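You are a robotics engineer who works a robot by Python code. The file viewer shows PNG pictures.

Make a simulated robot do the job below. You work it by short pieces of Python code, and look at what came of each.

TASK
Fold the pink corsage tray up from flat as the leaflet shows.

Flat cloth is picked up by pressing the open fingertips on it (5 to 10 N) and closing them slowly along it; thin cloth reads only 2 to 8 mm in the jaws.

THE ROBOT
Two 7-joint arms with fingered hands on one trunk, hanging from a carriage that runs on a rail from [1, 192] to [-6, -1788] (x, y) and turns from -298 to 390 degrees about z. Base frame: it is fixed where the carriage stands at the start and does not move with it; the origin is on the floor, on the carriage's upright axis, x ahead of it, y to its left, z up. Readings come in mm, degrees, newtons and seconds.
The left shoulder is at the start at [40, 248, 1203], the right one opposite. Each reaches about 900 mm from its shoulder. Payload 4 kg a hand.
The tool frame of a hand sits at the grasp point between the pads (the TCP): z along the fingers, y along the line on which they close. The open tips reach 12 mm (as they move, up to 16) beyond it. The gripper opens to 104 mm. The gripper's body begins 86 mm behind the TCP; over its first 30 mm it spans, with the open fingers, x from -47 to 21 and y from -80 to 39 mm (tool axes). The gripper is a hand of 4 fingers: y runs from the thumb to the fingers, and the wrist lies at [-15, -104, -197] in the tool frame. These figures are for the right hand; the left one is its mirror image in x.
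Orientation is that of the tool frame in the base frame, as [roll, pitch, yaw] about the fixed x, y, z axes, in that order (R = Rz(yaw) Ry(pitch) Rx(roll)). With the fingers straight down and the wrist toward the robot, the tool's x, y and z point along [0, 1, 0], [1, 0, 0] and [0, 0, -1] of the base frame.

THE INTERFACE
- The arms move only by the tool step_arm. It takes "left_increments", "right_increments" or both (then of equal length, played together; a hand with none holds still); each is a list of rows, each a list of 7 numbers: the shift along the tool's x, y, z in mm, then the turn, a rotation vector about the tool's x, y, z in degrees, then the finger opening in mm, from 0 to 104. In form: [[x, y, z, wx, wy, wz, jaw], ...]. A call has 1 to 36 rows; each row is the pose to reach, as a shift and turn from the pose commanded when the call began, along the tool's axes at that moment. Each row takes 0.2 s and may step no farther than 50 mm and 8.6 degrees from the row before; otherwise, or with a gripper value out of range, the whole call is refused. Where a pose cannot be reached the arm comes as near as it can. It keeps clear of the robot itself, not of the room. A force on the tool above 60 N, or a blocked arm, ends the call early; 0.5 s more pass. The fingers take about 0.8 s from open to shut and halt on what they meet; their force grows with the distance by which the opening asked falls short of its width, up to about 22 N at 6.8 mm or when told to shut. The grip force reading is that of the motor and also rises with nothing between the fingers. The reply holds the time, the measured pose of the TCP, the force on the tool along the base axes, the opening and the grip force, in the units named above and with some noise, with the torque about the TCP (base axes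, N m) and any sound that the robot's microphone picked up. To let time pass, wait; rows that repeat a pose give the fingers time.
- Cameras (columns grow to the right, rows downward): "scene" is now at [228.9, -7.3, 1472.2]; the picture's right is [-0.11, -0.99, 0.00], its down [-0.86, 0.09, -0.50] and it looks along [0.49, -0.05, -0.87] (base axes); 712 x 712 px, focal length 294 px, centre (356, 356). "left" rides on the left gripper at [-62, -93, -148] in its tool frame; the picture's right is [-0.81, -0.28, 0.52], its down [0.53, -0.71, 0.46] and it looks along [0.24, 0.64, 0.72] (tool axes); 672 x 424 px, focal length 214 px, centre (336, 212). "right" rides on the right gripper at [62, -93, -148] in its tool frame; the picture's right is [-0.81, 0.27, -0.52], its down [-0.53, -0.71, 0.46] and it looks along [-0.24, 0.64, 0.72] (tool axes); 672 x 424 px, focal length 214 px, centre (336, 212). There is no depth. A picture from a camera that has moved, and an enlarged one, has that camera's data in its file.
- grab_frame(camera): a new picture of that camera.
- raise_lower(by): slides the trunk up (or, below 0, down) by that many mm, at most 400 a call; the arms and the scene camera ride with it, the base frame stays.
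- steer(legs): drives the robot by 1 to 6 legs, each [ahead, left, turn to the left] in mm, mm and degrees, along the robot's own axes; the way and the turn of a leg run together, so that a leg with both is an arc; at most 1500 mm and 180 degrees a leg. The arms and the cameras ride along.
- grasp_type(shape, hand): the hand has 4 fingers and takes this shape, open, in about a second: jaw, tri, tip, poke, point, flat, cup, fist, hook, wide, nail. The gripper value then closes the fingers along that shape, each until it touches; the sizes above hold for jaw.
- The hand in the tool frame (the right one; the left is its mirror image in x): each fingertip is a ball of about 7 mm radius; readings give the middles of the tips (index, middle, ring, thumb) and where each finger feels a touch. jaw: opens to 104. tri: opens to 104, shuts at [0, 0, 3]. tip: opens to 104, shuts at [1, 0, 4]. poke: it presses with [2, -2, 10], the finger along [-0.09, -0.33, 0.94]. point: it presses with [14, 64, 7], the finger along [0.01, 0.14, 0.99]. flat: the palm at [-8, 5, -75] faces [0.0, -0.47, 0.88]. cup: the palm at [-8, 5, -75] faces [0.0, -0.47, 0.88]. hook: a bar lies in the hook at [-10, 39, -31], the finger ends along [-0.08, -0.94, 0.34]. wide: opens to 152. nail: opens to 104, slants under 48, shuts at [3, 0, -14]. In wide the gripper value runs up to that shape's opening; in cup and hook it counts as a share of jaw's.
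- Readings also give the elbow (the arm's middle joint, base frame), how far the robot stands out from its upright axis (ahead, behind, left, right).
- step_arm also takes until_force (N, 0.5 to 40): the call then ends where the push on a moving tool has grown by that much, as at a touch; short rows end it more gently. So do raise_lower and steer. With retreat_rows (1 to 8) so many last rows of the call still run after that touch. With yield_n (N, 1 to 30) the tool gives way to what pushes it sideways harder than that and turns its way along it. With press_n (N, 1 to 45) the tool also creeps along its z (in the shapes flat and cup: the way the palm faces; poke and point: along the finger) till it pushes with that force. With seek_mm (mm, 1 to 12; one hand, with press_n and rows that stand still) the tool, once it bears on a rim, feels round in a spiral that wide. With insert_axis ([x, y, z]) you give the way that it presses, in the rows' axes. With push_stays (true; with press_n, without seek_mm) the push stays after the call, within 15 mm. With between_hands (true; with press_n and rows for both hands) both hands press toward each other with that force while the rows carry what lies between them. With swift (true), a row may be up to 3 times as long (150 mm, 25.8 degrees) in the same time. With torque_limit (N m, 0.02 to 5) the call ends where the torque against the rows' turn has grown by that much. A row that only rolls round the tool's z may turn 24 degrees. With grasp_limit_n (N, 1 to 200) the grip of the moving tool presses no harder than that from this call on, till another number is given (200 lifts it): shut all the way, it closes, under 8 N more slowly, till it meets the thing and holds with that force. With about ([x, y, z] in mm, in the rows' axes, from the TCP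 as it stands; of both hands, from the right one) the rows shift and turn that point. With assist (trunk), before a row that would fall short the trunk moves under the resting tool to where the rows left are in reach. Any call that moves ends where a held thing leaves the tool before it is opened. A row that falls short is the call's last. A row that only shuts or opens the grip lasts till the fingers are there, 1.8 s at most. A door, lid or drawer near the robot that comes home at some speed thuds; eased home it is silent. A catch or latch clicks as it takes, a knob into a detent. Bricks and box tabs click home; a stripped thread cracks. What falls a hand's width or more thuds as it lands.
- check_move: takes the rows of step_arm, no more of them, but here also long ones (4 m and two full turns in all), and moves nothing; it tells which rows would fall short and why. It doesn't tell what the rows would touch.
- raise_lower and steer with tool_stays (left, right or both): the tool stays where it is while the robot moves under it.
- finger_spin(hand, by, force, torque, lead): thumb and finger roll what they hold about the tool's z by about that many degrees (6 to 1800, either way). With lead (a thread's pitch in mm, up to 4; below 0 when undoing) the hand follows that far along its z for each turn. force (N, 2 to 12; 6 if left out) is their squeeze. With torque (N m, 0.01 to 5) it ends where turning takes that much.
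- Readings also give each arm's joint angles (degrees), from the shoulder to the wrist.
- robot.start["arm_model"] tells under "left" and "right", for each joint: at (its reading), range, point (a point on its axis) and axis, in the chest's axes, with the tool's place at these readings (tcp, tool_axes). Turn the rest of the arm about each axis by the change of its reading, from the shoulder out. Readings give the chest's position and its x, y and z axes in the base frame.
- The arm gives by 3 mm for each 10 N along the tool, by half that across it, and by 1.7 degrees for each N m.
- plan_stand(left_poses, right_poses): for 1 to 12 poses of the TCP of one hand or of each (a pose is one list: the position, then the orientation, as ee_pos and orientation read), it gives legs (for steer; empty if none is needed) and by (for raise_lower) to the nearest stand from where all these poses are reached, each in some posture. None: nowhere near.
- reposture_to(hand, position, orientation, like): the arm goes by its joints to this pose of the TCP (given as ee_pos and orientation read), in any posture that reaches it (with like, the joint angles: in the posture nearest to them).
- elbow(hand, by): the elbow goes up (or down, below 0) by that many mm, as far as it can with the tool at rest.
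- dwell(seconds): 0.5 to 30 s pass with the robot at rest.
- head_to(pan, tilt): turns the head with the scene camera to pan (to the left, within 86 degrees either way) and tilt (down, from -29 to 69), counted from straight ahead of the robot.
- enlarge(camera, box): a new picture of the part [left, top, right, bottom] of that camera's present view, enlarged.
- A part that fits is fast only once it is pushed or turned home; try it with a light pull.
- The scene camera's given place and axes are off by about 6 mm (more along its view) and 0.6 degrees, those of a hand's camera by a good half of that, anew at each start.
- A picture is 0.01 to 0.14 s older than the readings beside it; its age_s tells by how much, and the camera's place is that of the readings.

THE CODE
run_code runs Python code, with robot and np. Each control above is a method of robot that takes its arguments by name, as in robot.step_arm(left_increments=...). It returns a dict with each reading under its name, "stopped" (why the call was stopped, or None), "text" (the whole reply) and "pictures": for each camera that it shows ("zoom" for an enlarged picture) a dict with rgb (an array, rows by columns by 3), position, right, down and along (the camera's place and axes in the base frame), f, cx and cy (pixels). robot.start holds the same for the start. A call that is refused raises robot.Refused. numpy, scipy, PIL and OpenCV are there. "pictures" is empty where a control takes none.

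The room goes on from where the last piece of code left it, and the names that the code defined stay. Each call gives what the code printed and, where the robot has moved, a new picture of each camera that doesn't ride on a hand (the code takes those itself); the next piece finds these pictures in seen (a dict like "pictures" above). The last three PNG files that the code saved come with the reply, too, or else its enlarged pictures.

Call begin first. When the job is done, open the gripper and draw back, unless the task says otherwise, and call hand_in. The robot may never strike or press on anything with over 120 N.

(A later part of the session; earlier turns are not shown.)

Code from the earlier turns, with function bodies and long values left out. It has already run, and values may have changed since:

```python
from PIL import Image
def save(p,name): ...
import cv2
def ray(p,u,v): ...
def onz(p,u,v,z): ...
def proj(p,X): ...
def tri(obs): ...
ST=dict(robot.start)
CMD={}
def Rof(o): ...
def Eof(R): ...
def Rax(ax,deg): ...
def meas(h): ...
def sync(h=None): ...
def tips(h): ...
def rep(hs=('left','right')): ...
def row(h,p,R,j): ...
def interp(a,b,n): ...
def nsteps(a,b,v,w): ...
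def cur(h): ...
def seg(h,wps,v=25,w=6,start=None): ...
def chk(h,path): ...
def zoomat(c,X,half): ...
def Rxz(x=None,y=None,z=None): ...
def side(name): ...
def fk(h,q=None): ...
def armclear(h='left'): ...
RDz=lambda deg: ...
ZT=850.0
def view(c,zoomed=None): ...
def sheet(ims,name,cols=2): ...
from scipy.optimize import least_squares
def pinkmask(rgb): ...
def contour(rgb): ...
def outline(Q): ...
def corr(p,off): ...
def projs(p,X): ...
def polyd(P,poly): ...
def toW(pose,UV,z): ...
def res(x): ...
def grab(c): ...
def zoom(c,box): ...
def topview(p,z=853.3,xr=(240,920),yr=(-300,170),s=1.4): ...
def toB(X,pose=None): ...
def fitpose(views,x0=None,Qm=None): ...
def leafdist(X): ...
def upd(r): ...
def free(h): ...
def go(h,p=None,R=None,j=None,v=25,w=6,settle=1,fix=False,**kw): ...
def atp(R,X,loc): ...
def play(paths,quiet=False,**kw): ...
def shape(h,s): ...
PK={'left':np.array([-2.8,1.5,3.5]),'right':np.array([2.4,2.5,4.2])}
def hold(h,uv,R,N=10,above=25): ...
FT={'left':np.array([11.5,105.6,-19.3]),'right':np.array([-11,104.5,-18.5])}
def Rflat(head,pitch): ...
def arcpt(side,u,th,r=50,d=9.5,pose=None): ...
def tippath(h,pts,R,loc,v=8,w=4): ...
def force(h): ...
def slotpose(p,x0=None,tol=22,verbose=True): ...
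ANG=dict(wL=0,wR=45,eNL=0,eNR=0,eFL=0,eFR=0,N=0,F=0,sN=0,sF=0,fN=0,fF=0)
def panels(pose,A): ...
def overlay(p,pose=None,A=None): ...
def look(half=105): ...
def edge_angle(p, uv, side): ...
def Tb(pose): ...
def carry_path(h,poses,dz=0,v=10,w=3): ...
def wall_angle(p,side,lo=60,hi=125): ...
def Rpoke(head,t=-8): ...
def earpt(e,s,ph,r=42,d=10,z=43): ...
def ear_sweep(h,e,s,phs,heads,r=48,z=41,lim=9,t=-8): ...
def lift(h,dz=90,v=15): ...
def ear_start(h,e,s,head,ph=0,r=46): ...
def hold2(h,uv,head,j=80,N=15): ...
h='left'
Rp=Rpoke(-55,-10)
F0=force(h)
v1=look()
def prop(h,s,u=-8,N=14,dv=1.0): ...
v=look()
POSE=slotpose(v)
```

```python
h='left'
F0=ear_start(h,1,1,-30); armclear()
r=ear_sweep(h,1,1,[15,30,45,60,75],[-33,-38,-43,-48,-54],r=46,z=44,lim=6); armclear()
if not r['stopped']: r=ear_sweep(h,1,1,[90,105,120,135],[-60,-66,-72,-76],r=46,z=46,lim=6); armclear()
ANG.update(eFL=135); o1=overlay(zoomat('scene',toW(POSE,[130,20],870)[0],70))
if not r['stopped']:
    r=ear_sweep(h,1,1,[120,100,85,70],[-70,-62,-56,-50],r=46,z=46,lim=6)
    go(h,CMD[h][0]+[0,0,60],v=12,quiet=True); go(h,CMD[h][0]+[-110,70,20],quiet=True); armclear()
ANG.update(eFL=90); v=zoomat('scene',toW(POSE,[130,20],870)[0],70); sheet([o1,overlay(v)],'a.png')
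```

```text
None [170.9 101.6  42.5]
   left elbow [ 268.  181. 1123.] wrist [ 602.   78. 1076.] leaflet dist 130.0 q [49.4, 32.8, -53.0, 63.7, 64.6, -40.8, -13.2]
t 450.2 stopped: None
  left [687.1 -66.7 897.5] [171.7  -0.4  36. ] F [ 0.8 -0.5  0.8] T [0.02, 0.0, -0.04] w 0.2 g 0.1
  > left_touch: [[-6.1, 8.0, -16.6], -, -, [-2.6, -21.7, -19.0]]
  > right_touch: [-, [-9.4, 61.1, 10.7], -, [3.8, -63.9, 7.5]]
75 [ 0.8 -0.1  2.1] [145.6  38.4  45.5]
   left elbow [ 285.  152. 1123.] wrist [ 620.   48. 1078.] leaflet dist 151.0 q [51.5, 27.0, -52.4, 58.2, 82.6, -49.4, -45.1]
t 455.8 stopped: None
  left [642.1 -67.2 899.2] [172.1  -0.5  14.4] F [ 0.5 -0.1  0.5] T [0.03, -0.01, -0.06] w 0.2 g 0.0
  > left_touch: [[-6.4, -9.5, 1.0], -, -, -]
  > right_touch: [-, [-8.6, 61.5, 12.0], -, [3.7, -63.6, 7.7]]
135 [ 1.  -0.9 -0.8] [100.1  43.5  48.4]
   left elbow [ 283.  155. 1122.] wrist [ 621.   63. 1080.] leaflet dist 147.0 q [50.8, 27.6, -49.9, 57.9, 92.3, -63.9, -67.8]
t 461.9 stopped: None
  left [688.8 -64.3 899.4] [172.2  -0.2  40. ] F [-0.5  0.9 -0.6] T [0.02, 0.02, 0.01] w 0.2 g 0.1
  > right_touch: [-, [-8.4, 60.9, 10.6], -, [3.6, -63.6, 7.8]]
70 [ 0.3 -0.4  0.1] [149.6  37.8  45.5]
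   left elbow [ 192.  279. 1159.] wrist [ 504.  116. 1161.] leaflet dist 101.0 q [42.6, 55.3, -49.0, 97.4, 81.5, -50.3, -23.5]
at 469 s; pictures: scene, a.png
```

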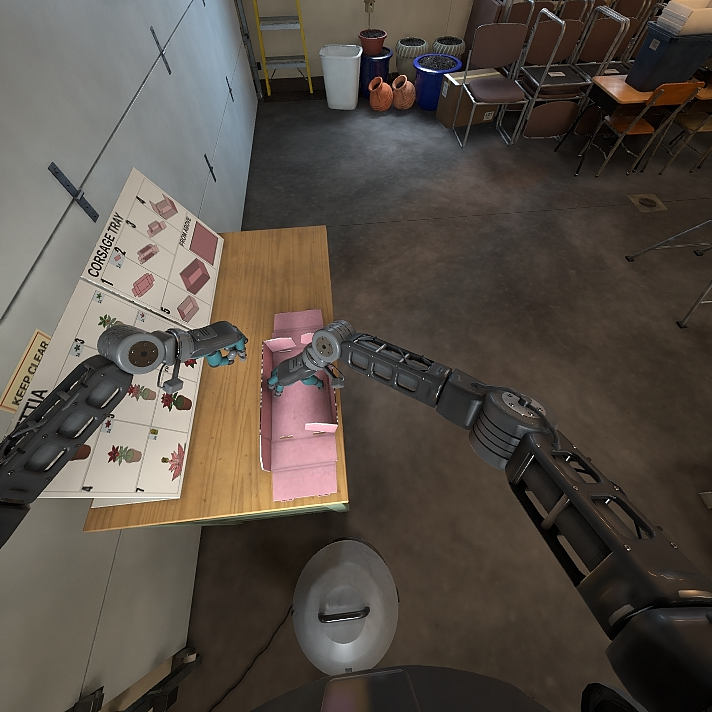

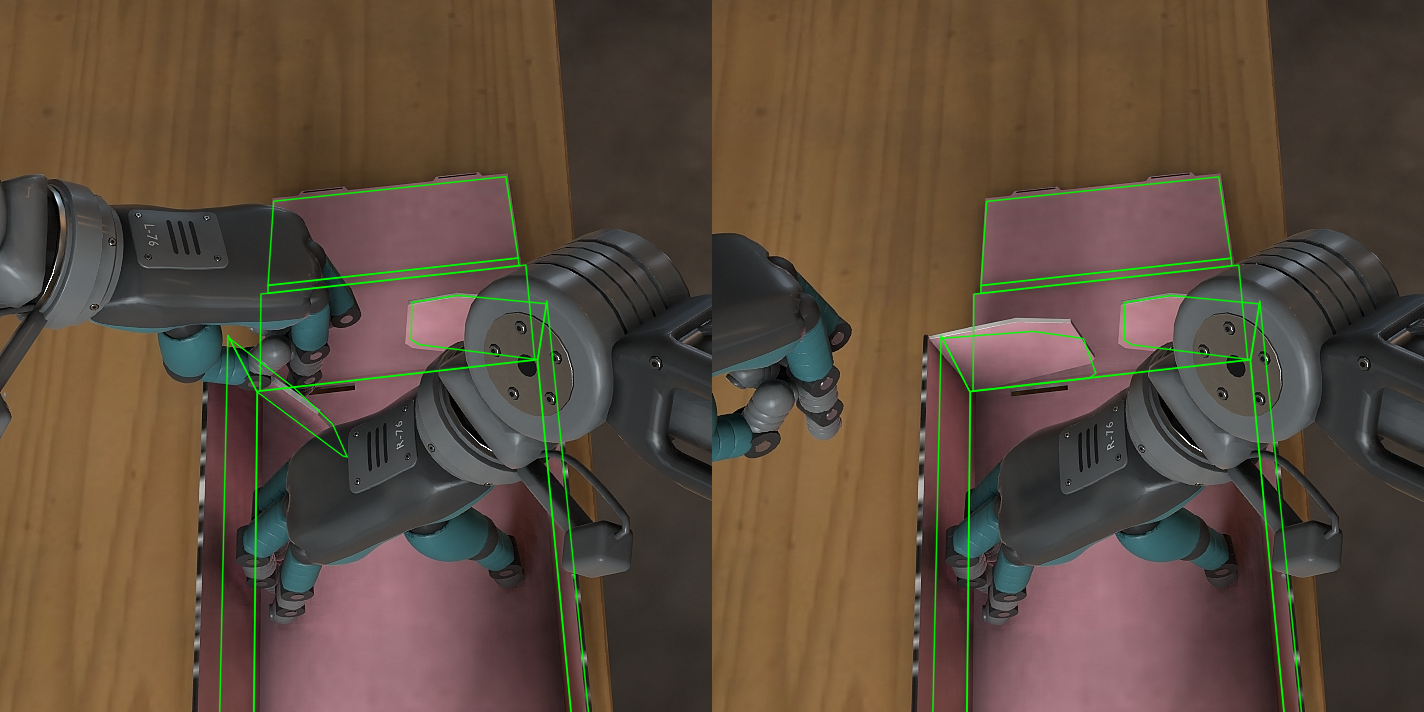

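```python
R=Rpoke(-45)
go(h,atp(R,earpt(-1,1,0,r=-40,d=24,z=110),PK[h]),R,quiet=True); armclear()
go(h,atp(R,earpt(-1,1,0,r=10,d=24,z=110),PK[h]),R,quiet=True); armclear()
if fk(h)[3][1]<375:
    F0=ear_start(h,-1,1,-45); armclear()
```

```text
left elbow [ 108.  331. 1202.] wrist [ 369.  100. 1142.] leaflet dist 139.0 q [26.7, 73.5, -48.1, 124.3, 64.8, -36.9, 1.8]
   left elbow [  85.  343. 1235.] wrist [ 323.   98. 1146.] leaflet dist 161.0 q [21.8, 81.1, -47.9, 132.6, 59.2, -32.6, 9.7]
None [-171.1  103.3   42.8]
   left elbow [  73.  342. 1221.] wrist [ 282.   96. 1076.] leaflet dist 158.0 q [11.8, 80.1, -52.0, 131.5, 37.9, -24.8, 21.1]
at 480 s; pictures: scene
```

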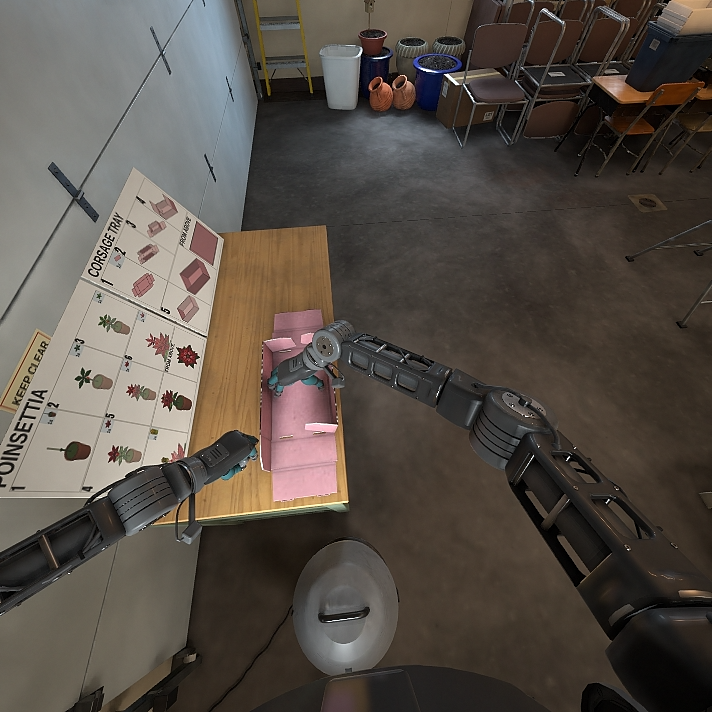

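```python
r=ear_sweep(h,-1,1,[15,30,45,60,75],[-48,-52,-58,-64,-70],r=46,z=44,lim=6); armclear()
if not r['stopped']: r=ear_sweep(h,-1,1,[90,105,116,127],[-76,-82,-86,-88],r=46,z=45,lim=6); armclear()
ANG.update(eNL=127); o1=overlay(zoomat('scene',toW(POSE,[-130,20],870)[0],70))
if not r['stopped']:
    r=ear_sweep(h,-1,1,[115,100,85,70],[-86,-80,-74,-68],r=46,z=46,lim=6)
    go(h,CMD[h][0]+[0,0,60],v=12,quiet=True); go(h,CMD[h][0]+[60,90,30],Rpoke(-50),quiet=True); armclear()
ANG.update(eNL=90); v=zoomat('scene',toW(POSE,[-130,20],870)[0],70); sheet([o1,overlay(v)],'a.png')
```

```text
t 487.4 stopped: None
  left [393.6 -72.3 898.2] [171.8   0.4  20.3] F [-0.7  0.4  0.7] T [-0.02, 0.0, 0.01] w 0.2 g 0.0
  > left_touch: [[3.6, 11.9, -15.6], -, -, -]
  > right_touch: [-, [-9.7, 62.0, 11.2], -, [4.8, -63.2, 7.8]]
75 [-0.5  0.1 -0.1] [-147.6   40.6   46.2]
   left elbow [ 134.  310. 1167.] wrist [ 362.   56. 1078.] leaflet dist 132.0 q [31.4, 65.5, -62.3, 120.2, 78.5, -36.1, -29.5]
t 492.4 stopped: None
  left [435.2 -73.5 899.7] [171.7   0.2   2.1] F [-1.5 -0.6 -0.7] T [-0.02, 0.02, -0.04] w 0.2 g 0.1
  > left_touch: [[3.0, -3.8, 2.5], -, -, -]
  > right_touch: [-, [-9.7, 61.7, 11.1], -, [4.6, -63.0, 7.7]]
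127 [-0.5 -0.6  0.1] [-105.7   33.1   45.7]
   left elbow [ 177.  279. 1143.] wrist [ 445.   58. 1078.] leaflet dist 110.0 q [37.8, 55.6, -60.3, 104.8, 98.0, -53.0, -59.5]
t 498.8 stopped: None
  left [392.6 -70.8 899.3] [172.1   0.2  22.1] F [-0.5 -0.1  0. ] T [-0.01, 0.01, 0.01] w 0.2 g 0.0
  > right_touch: [-, [-10.1, 61.9, 11.7], -, [3.8, -63.4, 8.6]]
70 [ 0.  -0.2  0.2] [-150.1   40.9   46.6]
   left elbow [ 103.  340. 1238.] wrist [ 378.  129. 1170.] leaflet dist 143.0 q [36.2, 79.7, -54.3, 123.5, 82.1, -35.4, -12.6]
at 506 s; pictures: scene, a.png
```

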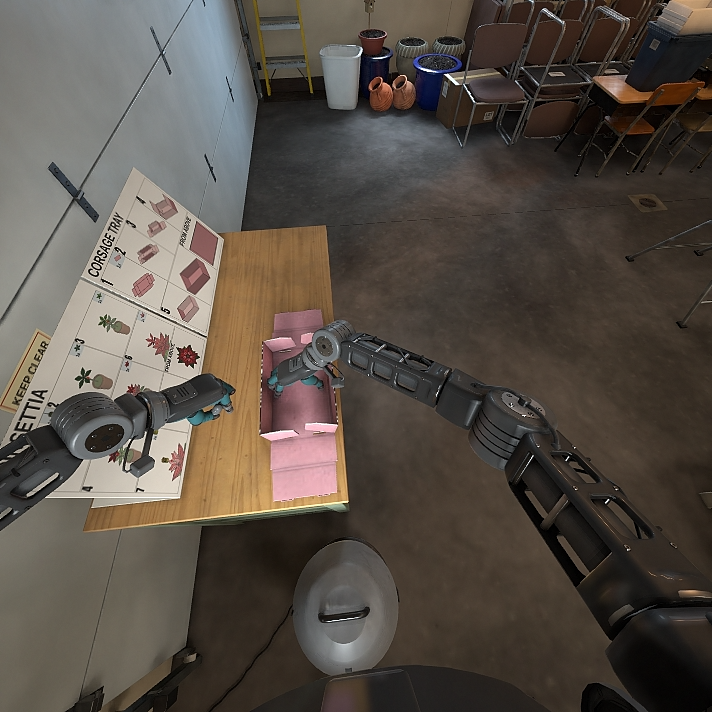

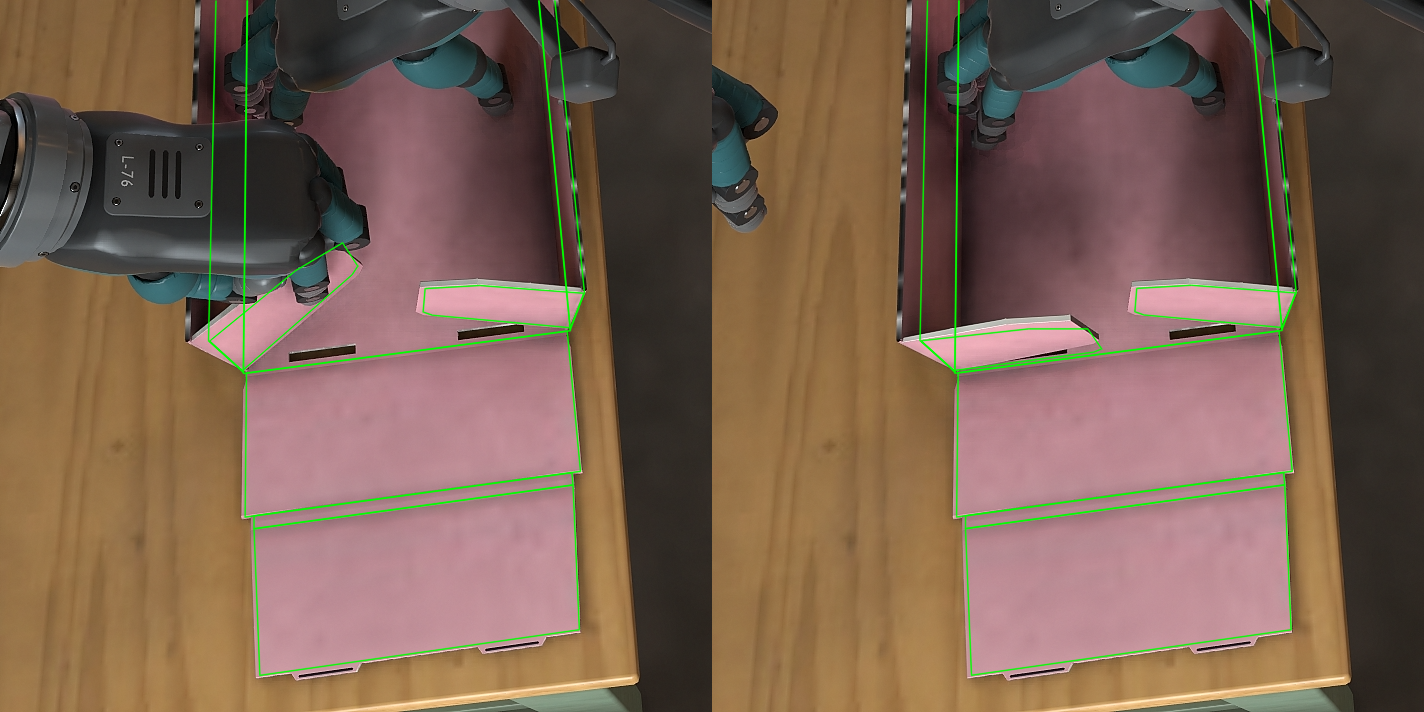

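```python
lift('right',110)
go('right',[450,-540,1040],RDz(60),quiet=True)
shape('left','jaw'); go('left',j=45,quiet=True)
v=look(); POSE=slotpose(v); ANG.update(wL=wall_angle(v,1,70,100)+1,wR=80); print(ANG); Image.fromarray(overlay(v)).save('a.png')
def pinch_wall(h,s,head,u=0,z=30,lim=14):
    R=RDz(POSE[2]+head); G=toW(POSE,[u,s*(80+ (z-4)*np.tan(np.radians(90-ANG['wL' if s>0 else 'wR'])))],ZT+z)[0]
    go(h,G+[0,0,75],R,45,quiet=True); 
    if h=='left': armclear()
    r=go(h,G,v=8,until_force=3,quiet=True)
    if r['stopped']: rep([h]); return False
    go(h,j=20,quiet=True); go(h,j=0,grasp_limit_n=lim,settle=3); return True
print(pinch_wall('left',1,-90)); armclear()
```

```text
!! off right 7.4
pose [ 539.6 -107.8    1.1] slots [np.int64(2), np.int64(3), np.int64(0)] res 0.5
{'wL': np.float64(82.0), 'wR': 80, 'eNL': 90, 'eNR': 100, 'eFL': 90, 'eFR': 80, 'N': 0, 'F': 0, 'sN': 0, 'sF': 0, 'fN': 0, 'fF': 0}
   left elbow [ 240.  243. 1159.] wrist [ 552.   79. 1153.] leaflet dist 109.0 q [51.9, 46.5, -57.4, 86.5, 96.6, -72.2, -61.7]
t 525.2 stopped: None
  left [537.4 -24.5 880. ] [-179.6    0.2    1.4] F [0.7 0.7 0.4] T [-0.05, 0.01, 0.01] w 0.0 g 14.0
  > left_touch: [[-6.0, -0.7, 4.9], [11.1, -1.0, 4.2], [28.4, -1.9, 1.2], [0.0, -4.0, 1.9]]
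True
   left elbow [ 237.  230. 1133.] wrist [ 551.   80. 1077.] leaflet dist 104.0 q [47.7, 43.5, -60.1, 79.8, 95.3, -66.3, -67.7]
at 525 s; pictures: scene, a.png
```

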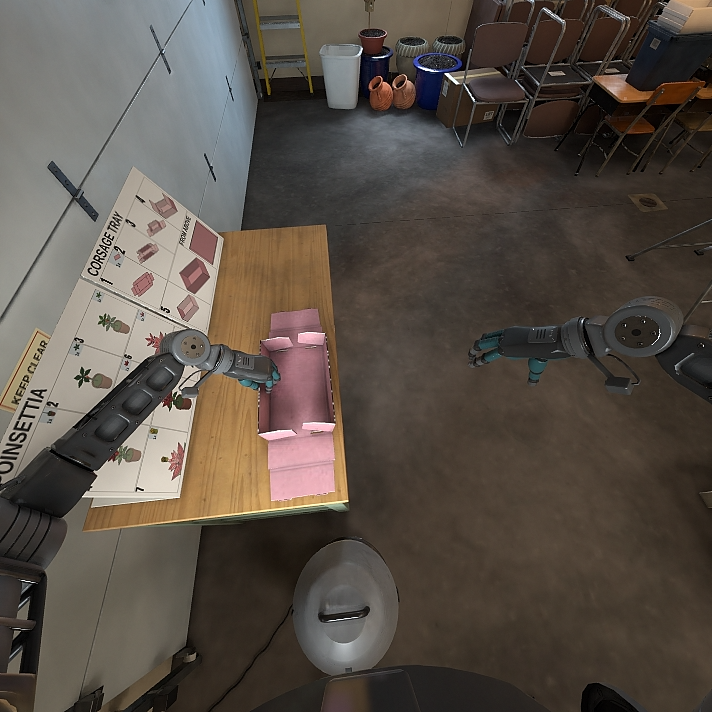

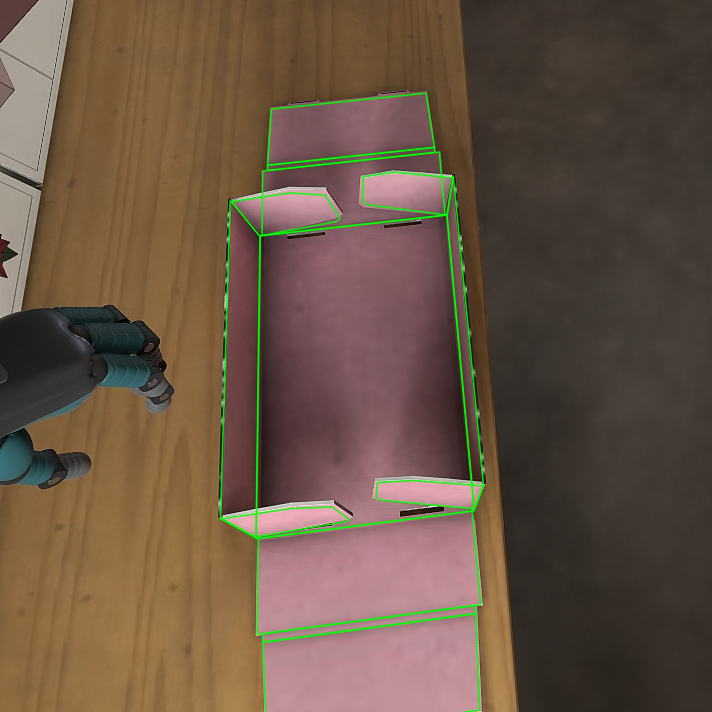

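```python
POSE=slotpose(look())
path=carry_path('left',[(555,-108,25),(560,-112,76)],dz=1)
play({'left':path},until_force=8); armclear()
POSE=np.array([556,-122,68.]); v=look(125); POSE=slotpose(v); Image.fromarray(overlay(v)).save('a.png')
```

```text
pose [ 540.2 -101.2    1.7] slots [np.int64(2), np.int64(0)] res 0.0
t 530.8 stopped: None
  left [485.9 -93.1 881.1] [-179.7   -0.3   75.7] F [ 0.6 -0.9 -0.4] T [0.01, -0.05, -0.02] w 0.0 g 14.0
  > left_touch: [[-6.3, 0.9, 5.1], [9.4, -0.3, 3.4], [28.1, -0.4, -0.8], [0.2, -2.1, 3.0]]
   left elbow [ 181.  231. 1085.] wrist [ 388.  -54. 1078.] leaflet dist 135.0 q [30.3, 43.6, -58.1, 114.3, 21.3, -66.4, 48.5]
slots found []
at 531 s; pictures: scene, a.png
```

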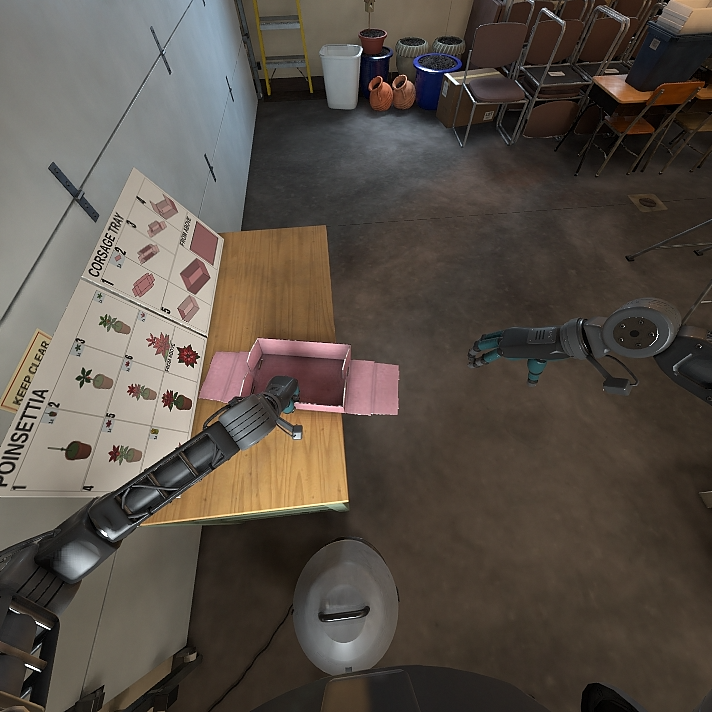

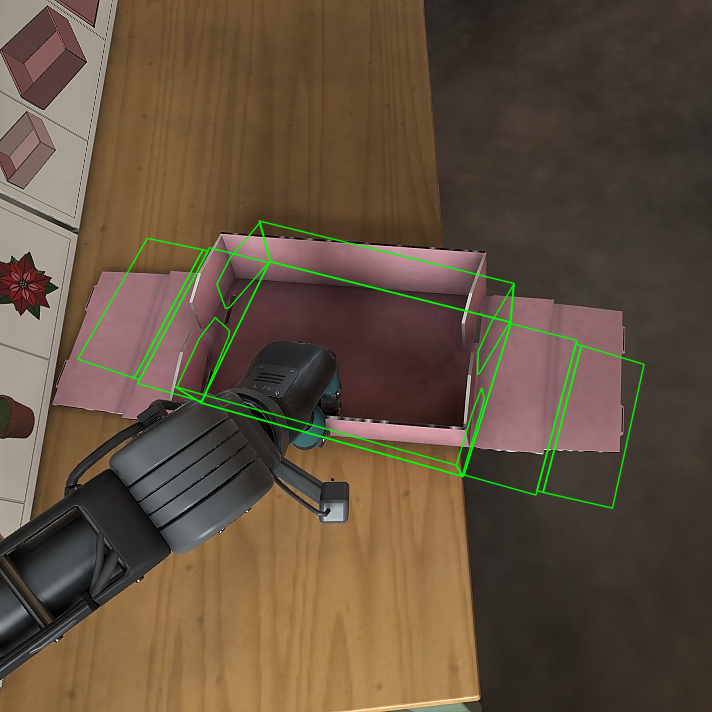

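```python
def allcont(rgb,step=3):
    m=cv2.morphologyEx(pinkmask(rgb),cv2.MORPH_CLOSE,np.ones((7,7),'u1'))
    cs,_=cv2.findContours(m,cv2.RETR_EXTERNAL,cv2.CHAIN_APPROX_NONE); cs=[c[:,0] for c in cs if cv2.contourArea(c)>2500]
    c=np.vstack(cs).astype(float); H,Wd=m.shape
    return c[(c[:,0]>3)&(c[:,1]>3)&(c[:,0]<Wd-4)&(c[:,1]<H-4)][::step]+.5
def fitall(p,x0=None,keys=()):
    c=allcont(p['rgb']); x0=np.r_[POSE if x0 is None else x0,[ANG[k] for k in keys]].astype(float)
    def f(x):
        A=dict(ANG); A.update(zip(keys,x[3:])); Ps=[projs(p,P) for P in panels(x[:3],A).values()]
        a=np.vstack(Ps); b=np.vstack([np.roll(P,-1,0) for P in Ps]); D=b-a
        t=np.clip(((c[:,None]-a)*D).sum(-1)/((D*D).sum(-1)+1e-9),0,1)
        return np.r_[np.linalg.norm(c[:,None]-(a+t[...,None]*D),axis=-1).min(1),(x[3:]-x0[3:])*0.1]
    x=x0
    for fs in [8,3,1.2]: x=least_squares(f,x,loss='cauchy',f_scale=fs,diff_step=None,max_nfev=30).x
    print('fit',x,'inl',np.mean(f(x)<2).round(2)); ANG.update(zip(keys,x[3:])); return x[:3]
POSE=fitall(v,[562,-103,79],keys=('wL','wR')); Image.fromarray(overlay(v)).save('a.png')
print(toW(POSE,[[259,53],[256,69],[256,-69],[259,-53]],850))
```

```text
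fit [ 562.7 -108.3   78.8   85.8   79.5] inl 0.72
[[561.  156.1 850. ]
 [544.7 156.2 850. ]
 [680.1 129.5 850. ]
 [664.9 135.5 850. ]]
at 531 s; pictures: a.png
```

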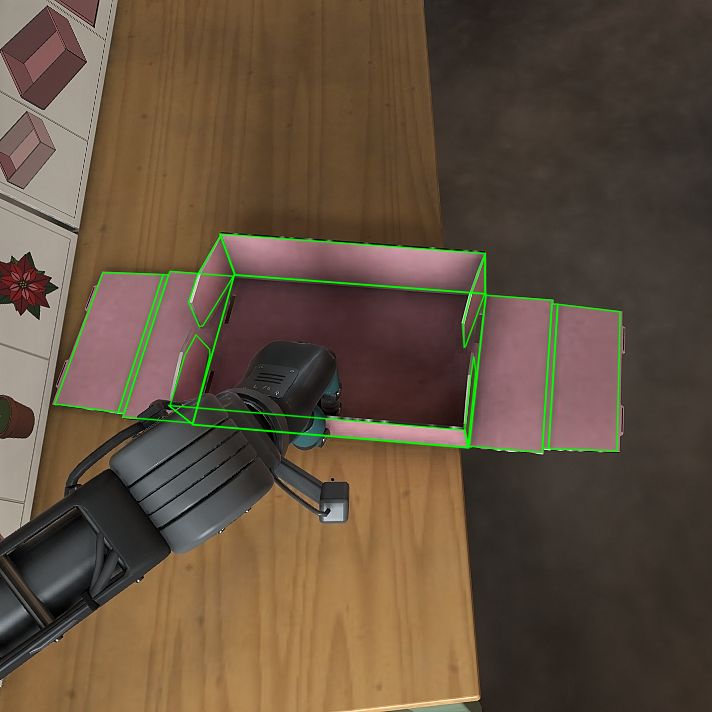

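```python
path=carry_path('left',[(555,-120,74)],dz=-1,v=4,w=1.5)
play({'left':path+[path[-1]]},until_force=8,quiet=True); POSE=np.array([555,-120,74.])
def unpinch(h,dz=80):
    go(h,j=36,quiet=True,grasp_limit_n=200,settle=2); sync(h); go(h,CMD[h][0]+[0,0,dz],v=12,quiet=True)
unpinch('left')
POSE=fitall(look(125),keys=('wL','wR'))
hold2('left',[45,4],-90,j=80,N=14); armclear()
v=look(125); POSE=fitall(v,keys=('wL','wR')); Image.fromarray(overlay(v)).save('a.png')
```

```text
fit [ 556.4 -116.8   77.8   85.1   79.6] inl 0.81
t 544.8 stopped: None
  left [564.2 -71.2 863.3] [178.9   0.1  77.7] F [-0.7  0.5 13.4] T [0.08, 0.17, 0.01] w 79.6 g 1.0
  > left_touch: [-, [8.7, 46.1, 12.2], -, [-2.8, -56.0, 10.2]]
held at
 [[ 40.3 -42.6  10.1]
 [ 57.2 -43.5  10.2]
 [ 73.8 -44.3  14.1]
 [ 46.3  52.2   8.9]]
   left elbow [ 207.  210. 1084.] wrist [ 462.  -33. 1059.] leaflet dist 123.0 q [35.1, 38.8, -56.7, 98.6, 25.2, -59.0, 42.4]
fit [ 557.4 -116.6   77.7   84.5   80.6] inl 0.77
at 545 s; pictures: scene, a.png
```

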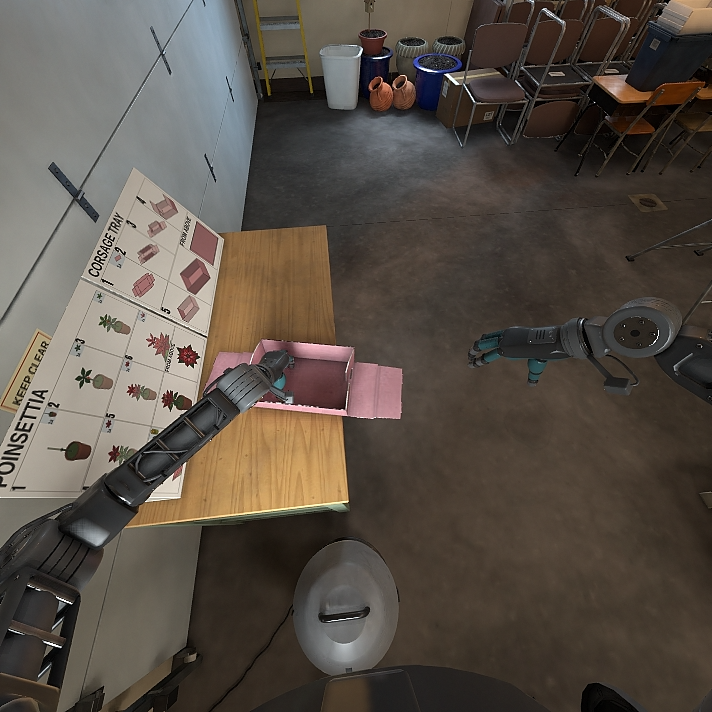

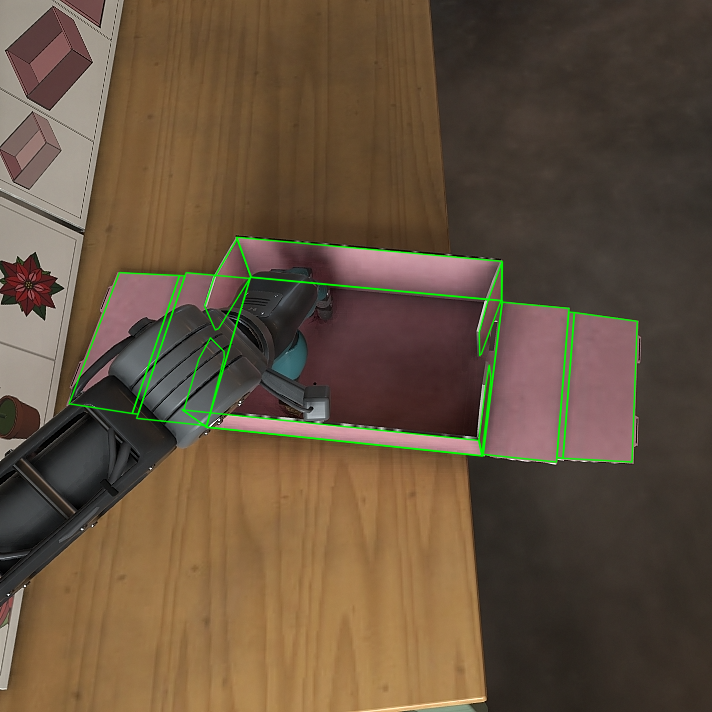

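```python
h='right'; shape(h,'poke')
def Bp(u,v,z): return toW(POSE,[u,v],ZT+z)[0]
def nudge(h,a,b,head,lim=4,up=110,t=-6):
    R=Rpoke(head,t)
    go(h,atp(R,Bp(a[0],a[1],up),PK[h]),R,quiet=True)
    r=go(h,atp(R,Bp(*a),PK[h]),R,v=8,until_force=3,quiet=True)
    if r['stopped']: rep([h])
    else:
        F0=force(h); r=go(h,atp(R,Bp(*b),PK[h]),R,v=2.5,until_force=lim,quiet=True); print(r['stopped'],force(h)-F0,toB(tips(h))[0])
        go(h,atp(R,Bp(*a),PK[h]),R,v=5,quiet=True)
    go(h,atp(R,Bp(a[0],a[1],up),PK[h]),R,v=14,quiet=True)
nudge(h,(-85,-108,48),(-85,-84.5,48),62)
nudge(h,(-95,104,48),(-95,84.5,48),75)
nudge(h,(-96,-30,47),(-120,-30,47),75)
go(h,CMD[h][0]+[-40,-220,20],quiet=True)
v=look(125); ANG.update(wL=90,wR=90,eNR=88); POSE=fitall(v,keys=('wL','wR')); 
sheet([overlay(v),zoomat('scene',Bp(-125,0,30),52)['rgb']],'a.png')
```

```text
None [ 0.4 -0.2  0.4] [-88.4 -84.9  49.9]
None [-1.1 -0.  -0.2] [-96.7  85.6  47.8]
None [-0.1  0.1  0.1] [-120.9  -29.5   47.9]
fit [ 557.7 -116.8   77.7   87.8   88.7] inl 0.77
at 588 s; pictures: scene, a.png
```

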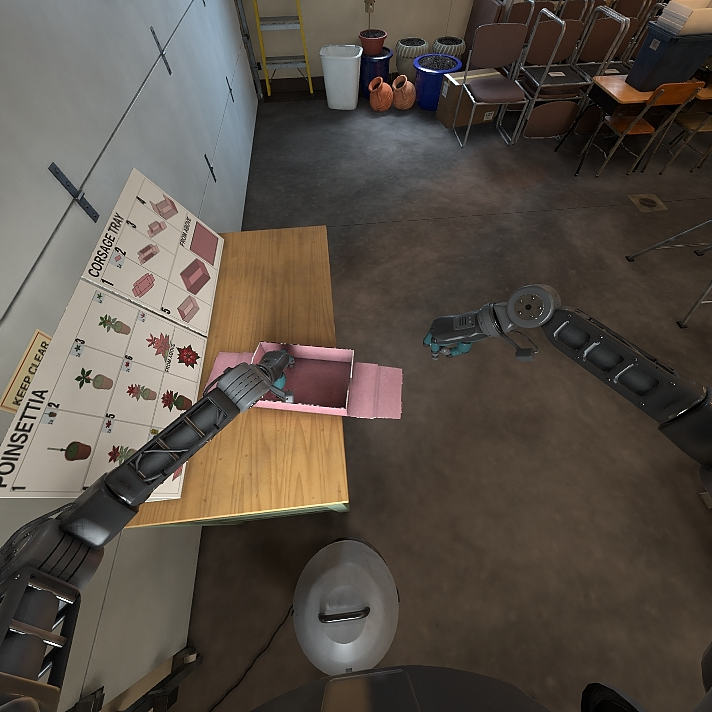

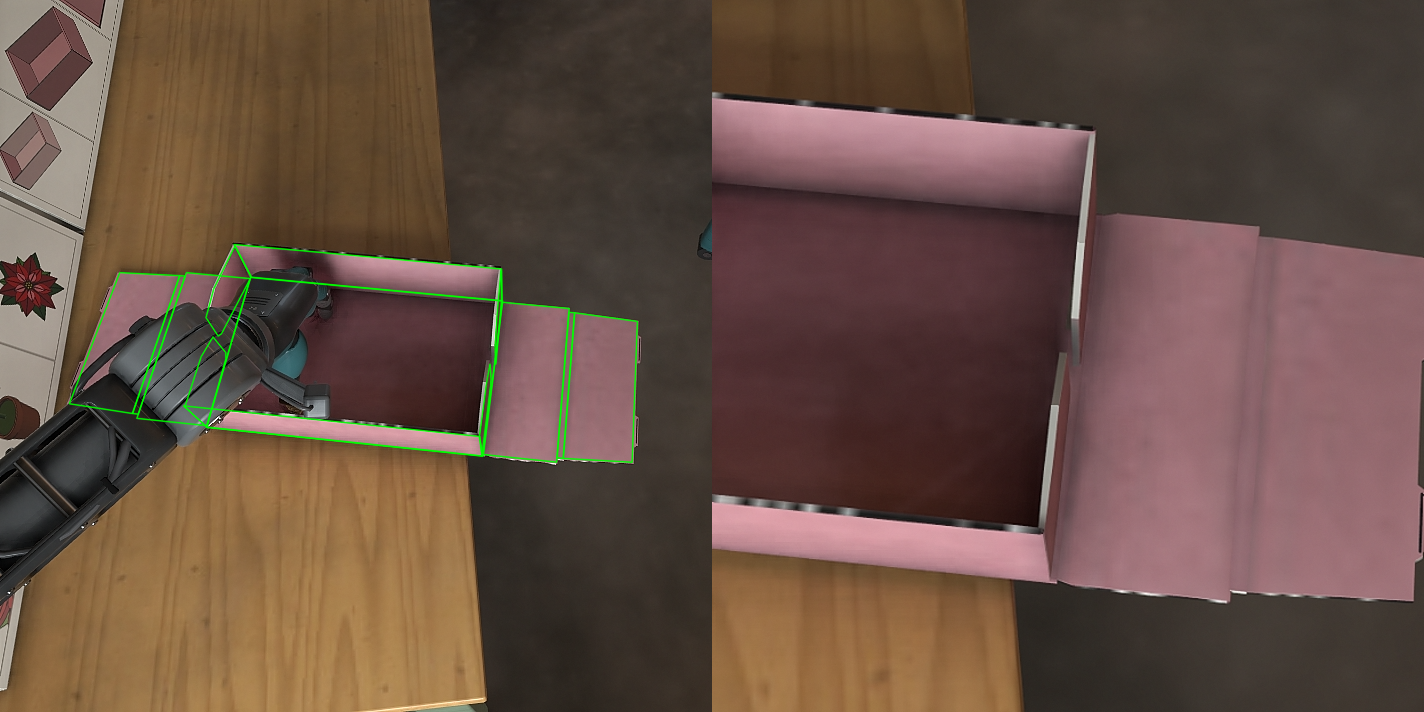

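```python
ANG.update(wL=89,wR=89)
def endpt(e,th,r,d=10.5,v=0):
    t=np.radians(th); return Bp(e*(125.5+r*np.cos(t)+d*np.sin(t)),v,2.5+r*np.sin(t)-d*np.cos(t))
shape(h,'flat')
e=-1; HD=POSE[2]  # heading that points from this end into the tray
Rr=Rflat(HD-8,12)
go(h,atp(Rr,Bp(e*300,0,60),FT[h]),Rr,quiet=True)
go(h,atp(Rr,Bp(e*290,0,-32),FT[h]),Rr,v=14,until_force=4,quiet=True)
go(h,atp(Rr,Bp(e*240,0,-32),FT[h]),Rr,v=8,until_force=4); print(toB(tips(h))); F0=force(h)
for pl in [[(0,114),(15,112),(30,100)],[(45,80),(60,58)]]:
    r=play({h:tippath(h,[endpt(e,*q) for q in pl],Rr,FT[h],v=6)},until_force=8); print(force(h)-F0,toB(tips(h))[1])
    if r['stopped']: break
ANG['N']=60; v=look(125); sheet([overlay(v),grab('right')['rgb']],'a.png')
```

```text
t 598.2 stopped: None
  right [ 462.9 -438.1  772.1] [163.8   0.  160.1] F [0.4 1.4 0.3] T [-0.02, -0.02, -0.01] w 0.0 g 0.1
  > left_touch: [-, [9.2, 45.4, 10.9], -, [-3.4, -55.4, 9.9]]
[[-249.3   25.   -30.8]
 [-241.7    0.7  -34.3]
 [-252.6  -19.   -27.8]
 [-288.6   58.3  -16.5]]
t 602.8 stopped: None
  right [ 466.6 -416.3  846. ] [164.2   0.1 159.3] F [-0.9 -1.  -2.1] T [-0.1, 0.02, -0.02] w 0.0 g 0.1
  > left_touch: [-, [8.8, 45.6, 11.3], -, [-3.5, -55.1, 10.6]]
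  > right_touch: [-, [-9.7, 103.0, -39.8], -, -]
[ 0.  -1.2 -0.8] [-219.1    1.2   45.7]
t 606.5 stopped: None
  right [ 480.6 -362.3  853.3] [163.    0.3 159.5] F [-1.1 -2.7  3.8] T [0.61, -0.27, 0.01] w 0.0 g 0.1
  > left_touch: [-, [9.6, 46.0, 10.4], -, [-2.0, -55.7, 10.4]]
  > right_touch: [-, [-5.6, 121.2, -30.7], -, -]
[-1.9 -3.   6.9] [-160.    -0.1   64.6]
at 607 s; pictures: scene, a.png
```

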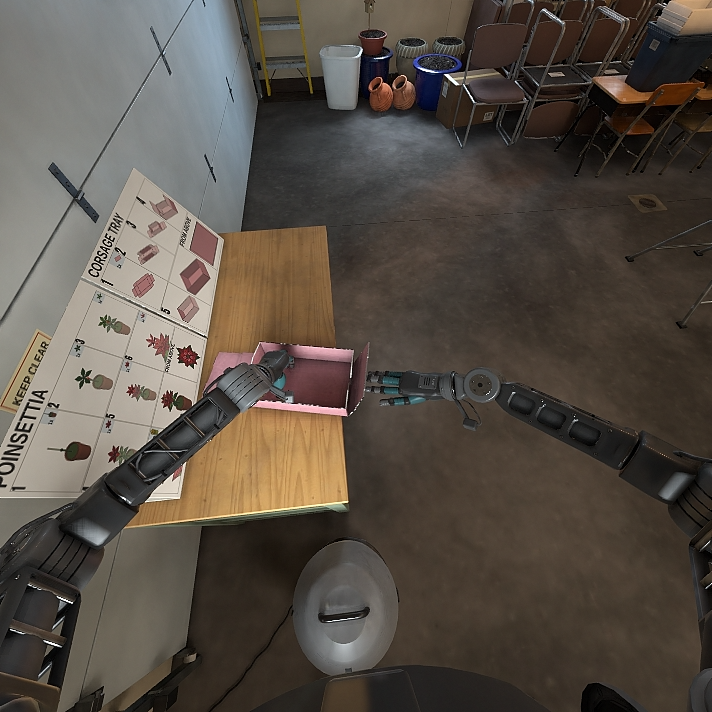

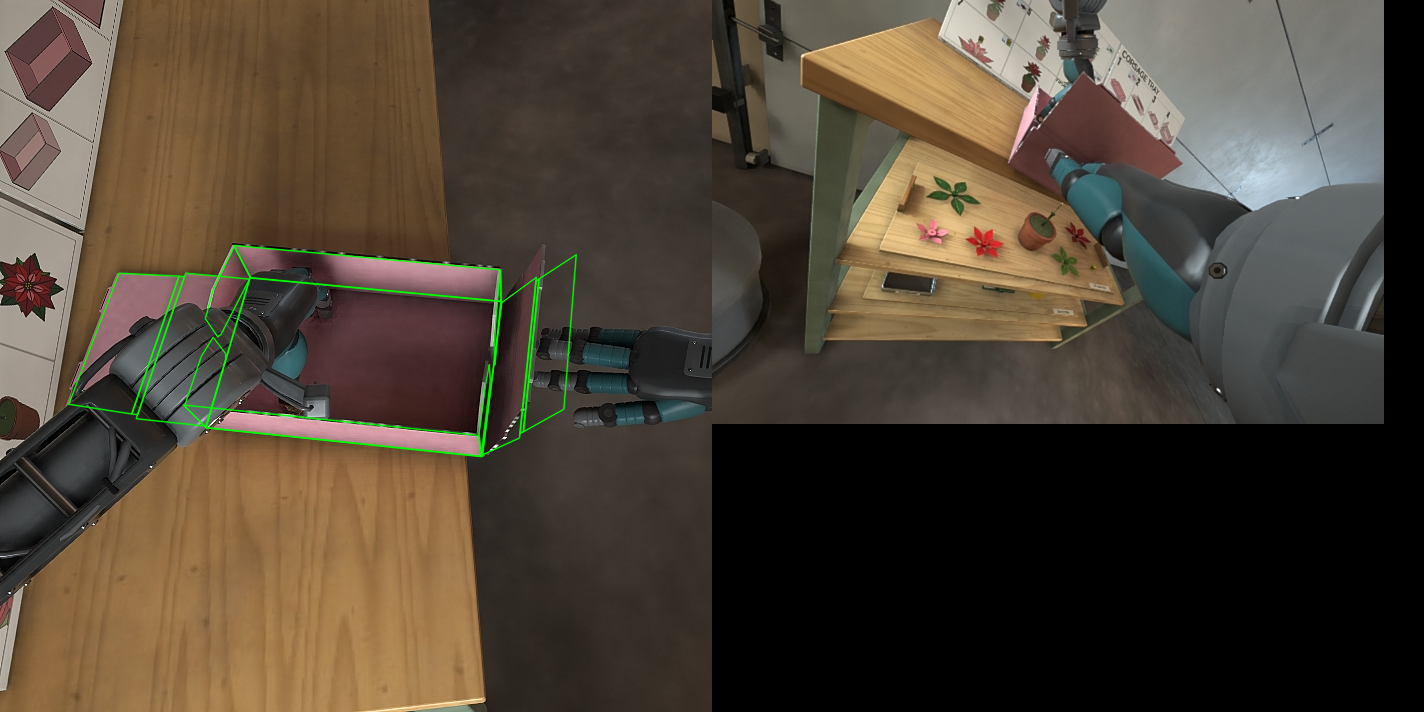

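```python
X=tips(h)[1]; print(ST['right_fingertips'])
play({h:seg(h,[(CMD[h][0]+Bp(e*22,0,10)-Bp(0,0,0),None)],5)}); print(toB(tips(h))[1],force(h)-F0)
sync(h)
play({h:tippath(h,[endpt(e,35,45,18),endpt(e,50,45),endpt(e,65,46),endpt(e,78,47)],Rr,FT[h],v=5)},until_force=8); print(force(h)-F0,toB(tips(h))[1])
r=play({h:tippath(h,[endpt(e,92,47)],Rr,FT[h],v=2)},until_force=4); print(force(h)-F0,toB(tips(h))[1])
ANG['N']=90; v=look(125); sheet([overlay(v),zoomat('scene',Bp(-125,0,50),55)['rgb']],'a.png')
```

```text
[[10.8, 93.7, -20.3], [-10.0, 111.7, -26.2], [-31.4, 93.9, -19.1], [40.1, 56.2, -47.6]]
t 608.7 stopped: None
  right [ 475.8 -383.   859.5] [164.1  -0.1 159.4] F [ 0.  -0.3 -0.7] T [-0.03, -0.01, 0.0] w 0.0 g 0.0
  > left_touch: [-, [9.4, 45.5, 11.3], -, [-3.1, -54.8, 9.8]]
  > right_touch: [-, [-7.3, 111.1, -14.5], -, -]
[-185.5   -1.4   53. ] [-0.3 -0.5 -0. ]
t 611.8 stopped: stopped in row 5 (right hand): the force on the tool changed by as much as was asked; the commanded pose now lies on the row's line, as far along as the tool got
  right [ 475.7 -380.7  851. ] [163.6   0.2 159.5] F [-0.7 -1.4  1.3] T [0.15, -0.05, 0.02] w 0.0 g 0.1
  > left_touch: [-, [9.5, 45.4, 11.4], -, [-2.9, -55.4, 10.4]]
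  > right_touch: [-, [-5.8, 115.1, -21.0], -, -]
[-0.7 -0.8  1.4] [-182.2   -0.5   45.1]
t 615.5 stopped: stopped in row 9 (right hand): the force on the tool changed by as much as was asked; the commanded pose now lies on the row's line, as far along as the tool got
  right [ 478.6 -367.1  852.5] [163.    0.  159.5] F [-1.6 -3.5  3.6] T [0.53, -0.2, -0.02] w 0.0 g 0.0
  > left_touch: [-, [8.9, 45.1, 11.0], -, [-3.5, -56.4, 10.2]]
  > right_touch: [-, [-6.3, 115.3, -20.9], -, -]
[-1.1 -3.3  5.2] [-169.7   -0.9   55.2]
at 616 s; pictures: scene, a.png
```

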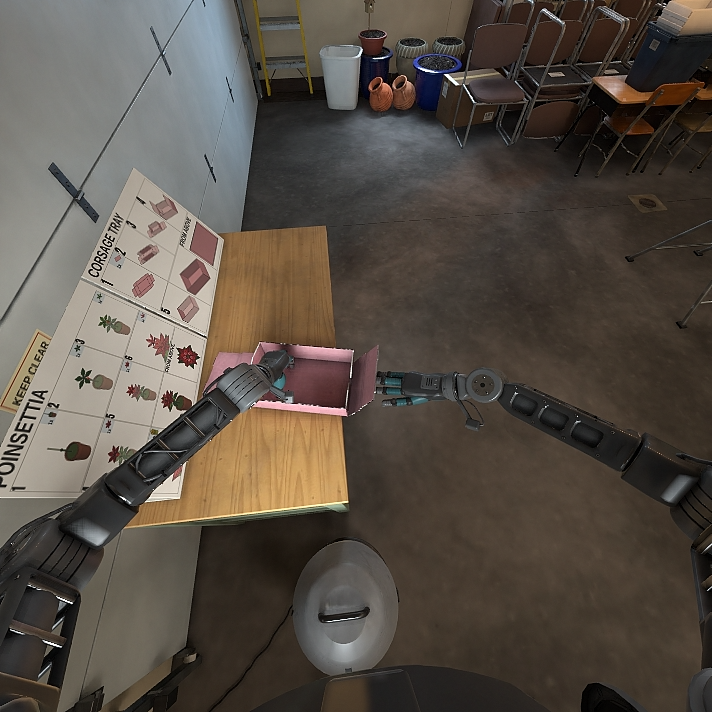

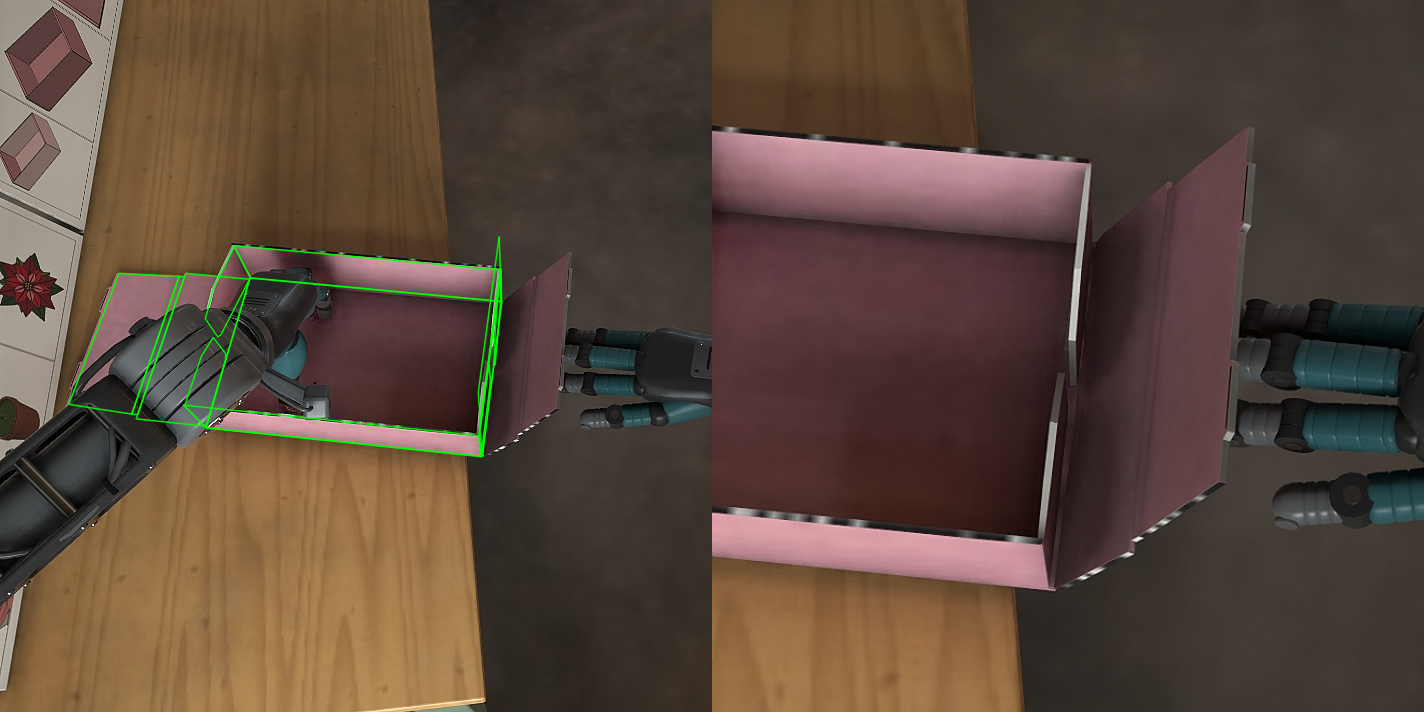

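```python
def tipnow(h,loc): p,R=CMD[h]; return p+R@loc
print(toB(tipnow(h,FT[h])))
play({h:tippath(h,[Bp(e*185,0,52),Bp(e*205,0,40),Bp(e*225,0,20),Bp(e*225,0,-5)],Rr,FT[h],v=5)}); print(force(h)-F0,toB(tips(h))[1])
ANG['N']=40; v=look(125); POSE=fitall(v,keys=('N','sN')); Image.fromarray(overlay(v)).save('a.png')
```

```text
[-169.4   -0.5   50.7]
t 620.7 stopped: None
  right [ 465.2 -422.4  796.8] [165.2   0.2 159.9] F [-0.2  0.5  0.1] T [0.01, 0.03, -0.02] w 0.0 g 0.1
  > left_touch: [-, [9.1, 46.0, 11.6], -, [-2.7, -55.2, 10.9]]
[-0.2  0.1  0.4] [-223.3    0.9   -6. ]
fit [ 558.1 -114.6   78.    60.8  -52.2] inl 0.7
at 622 s; pictures: scene, a.png
```

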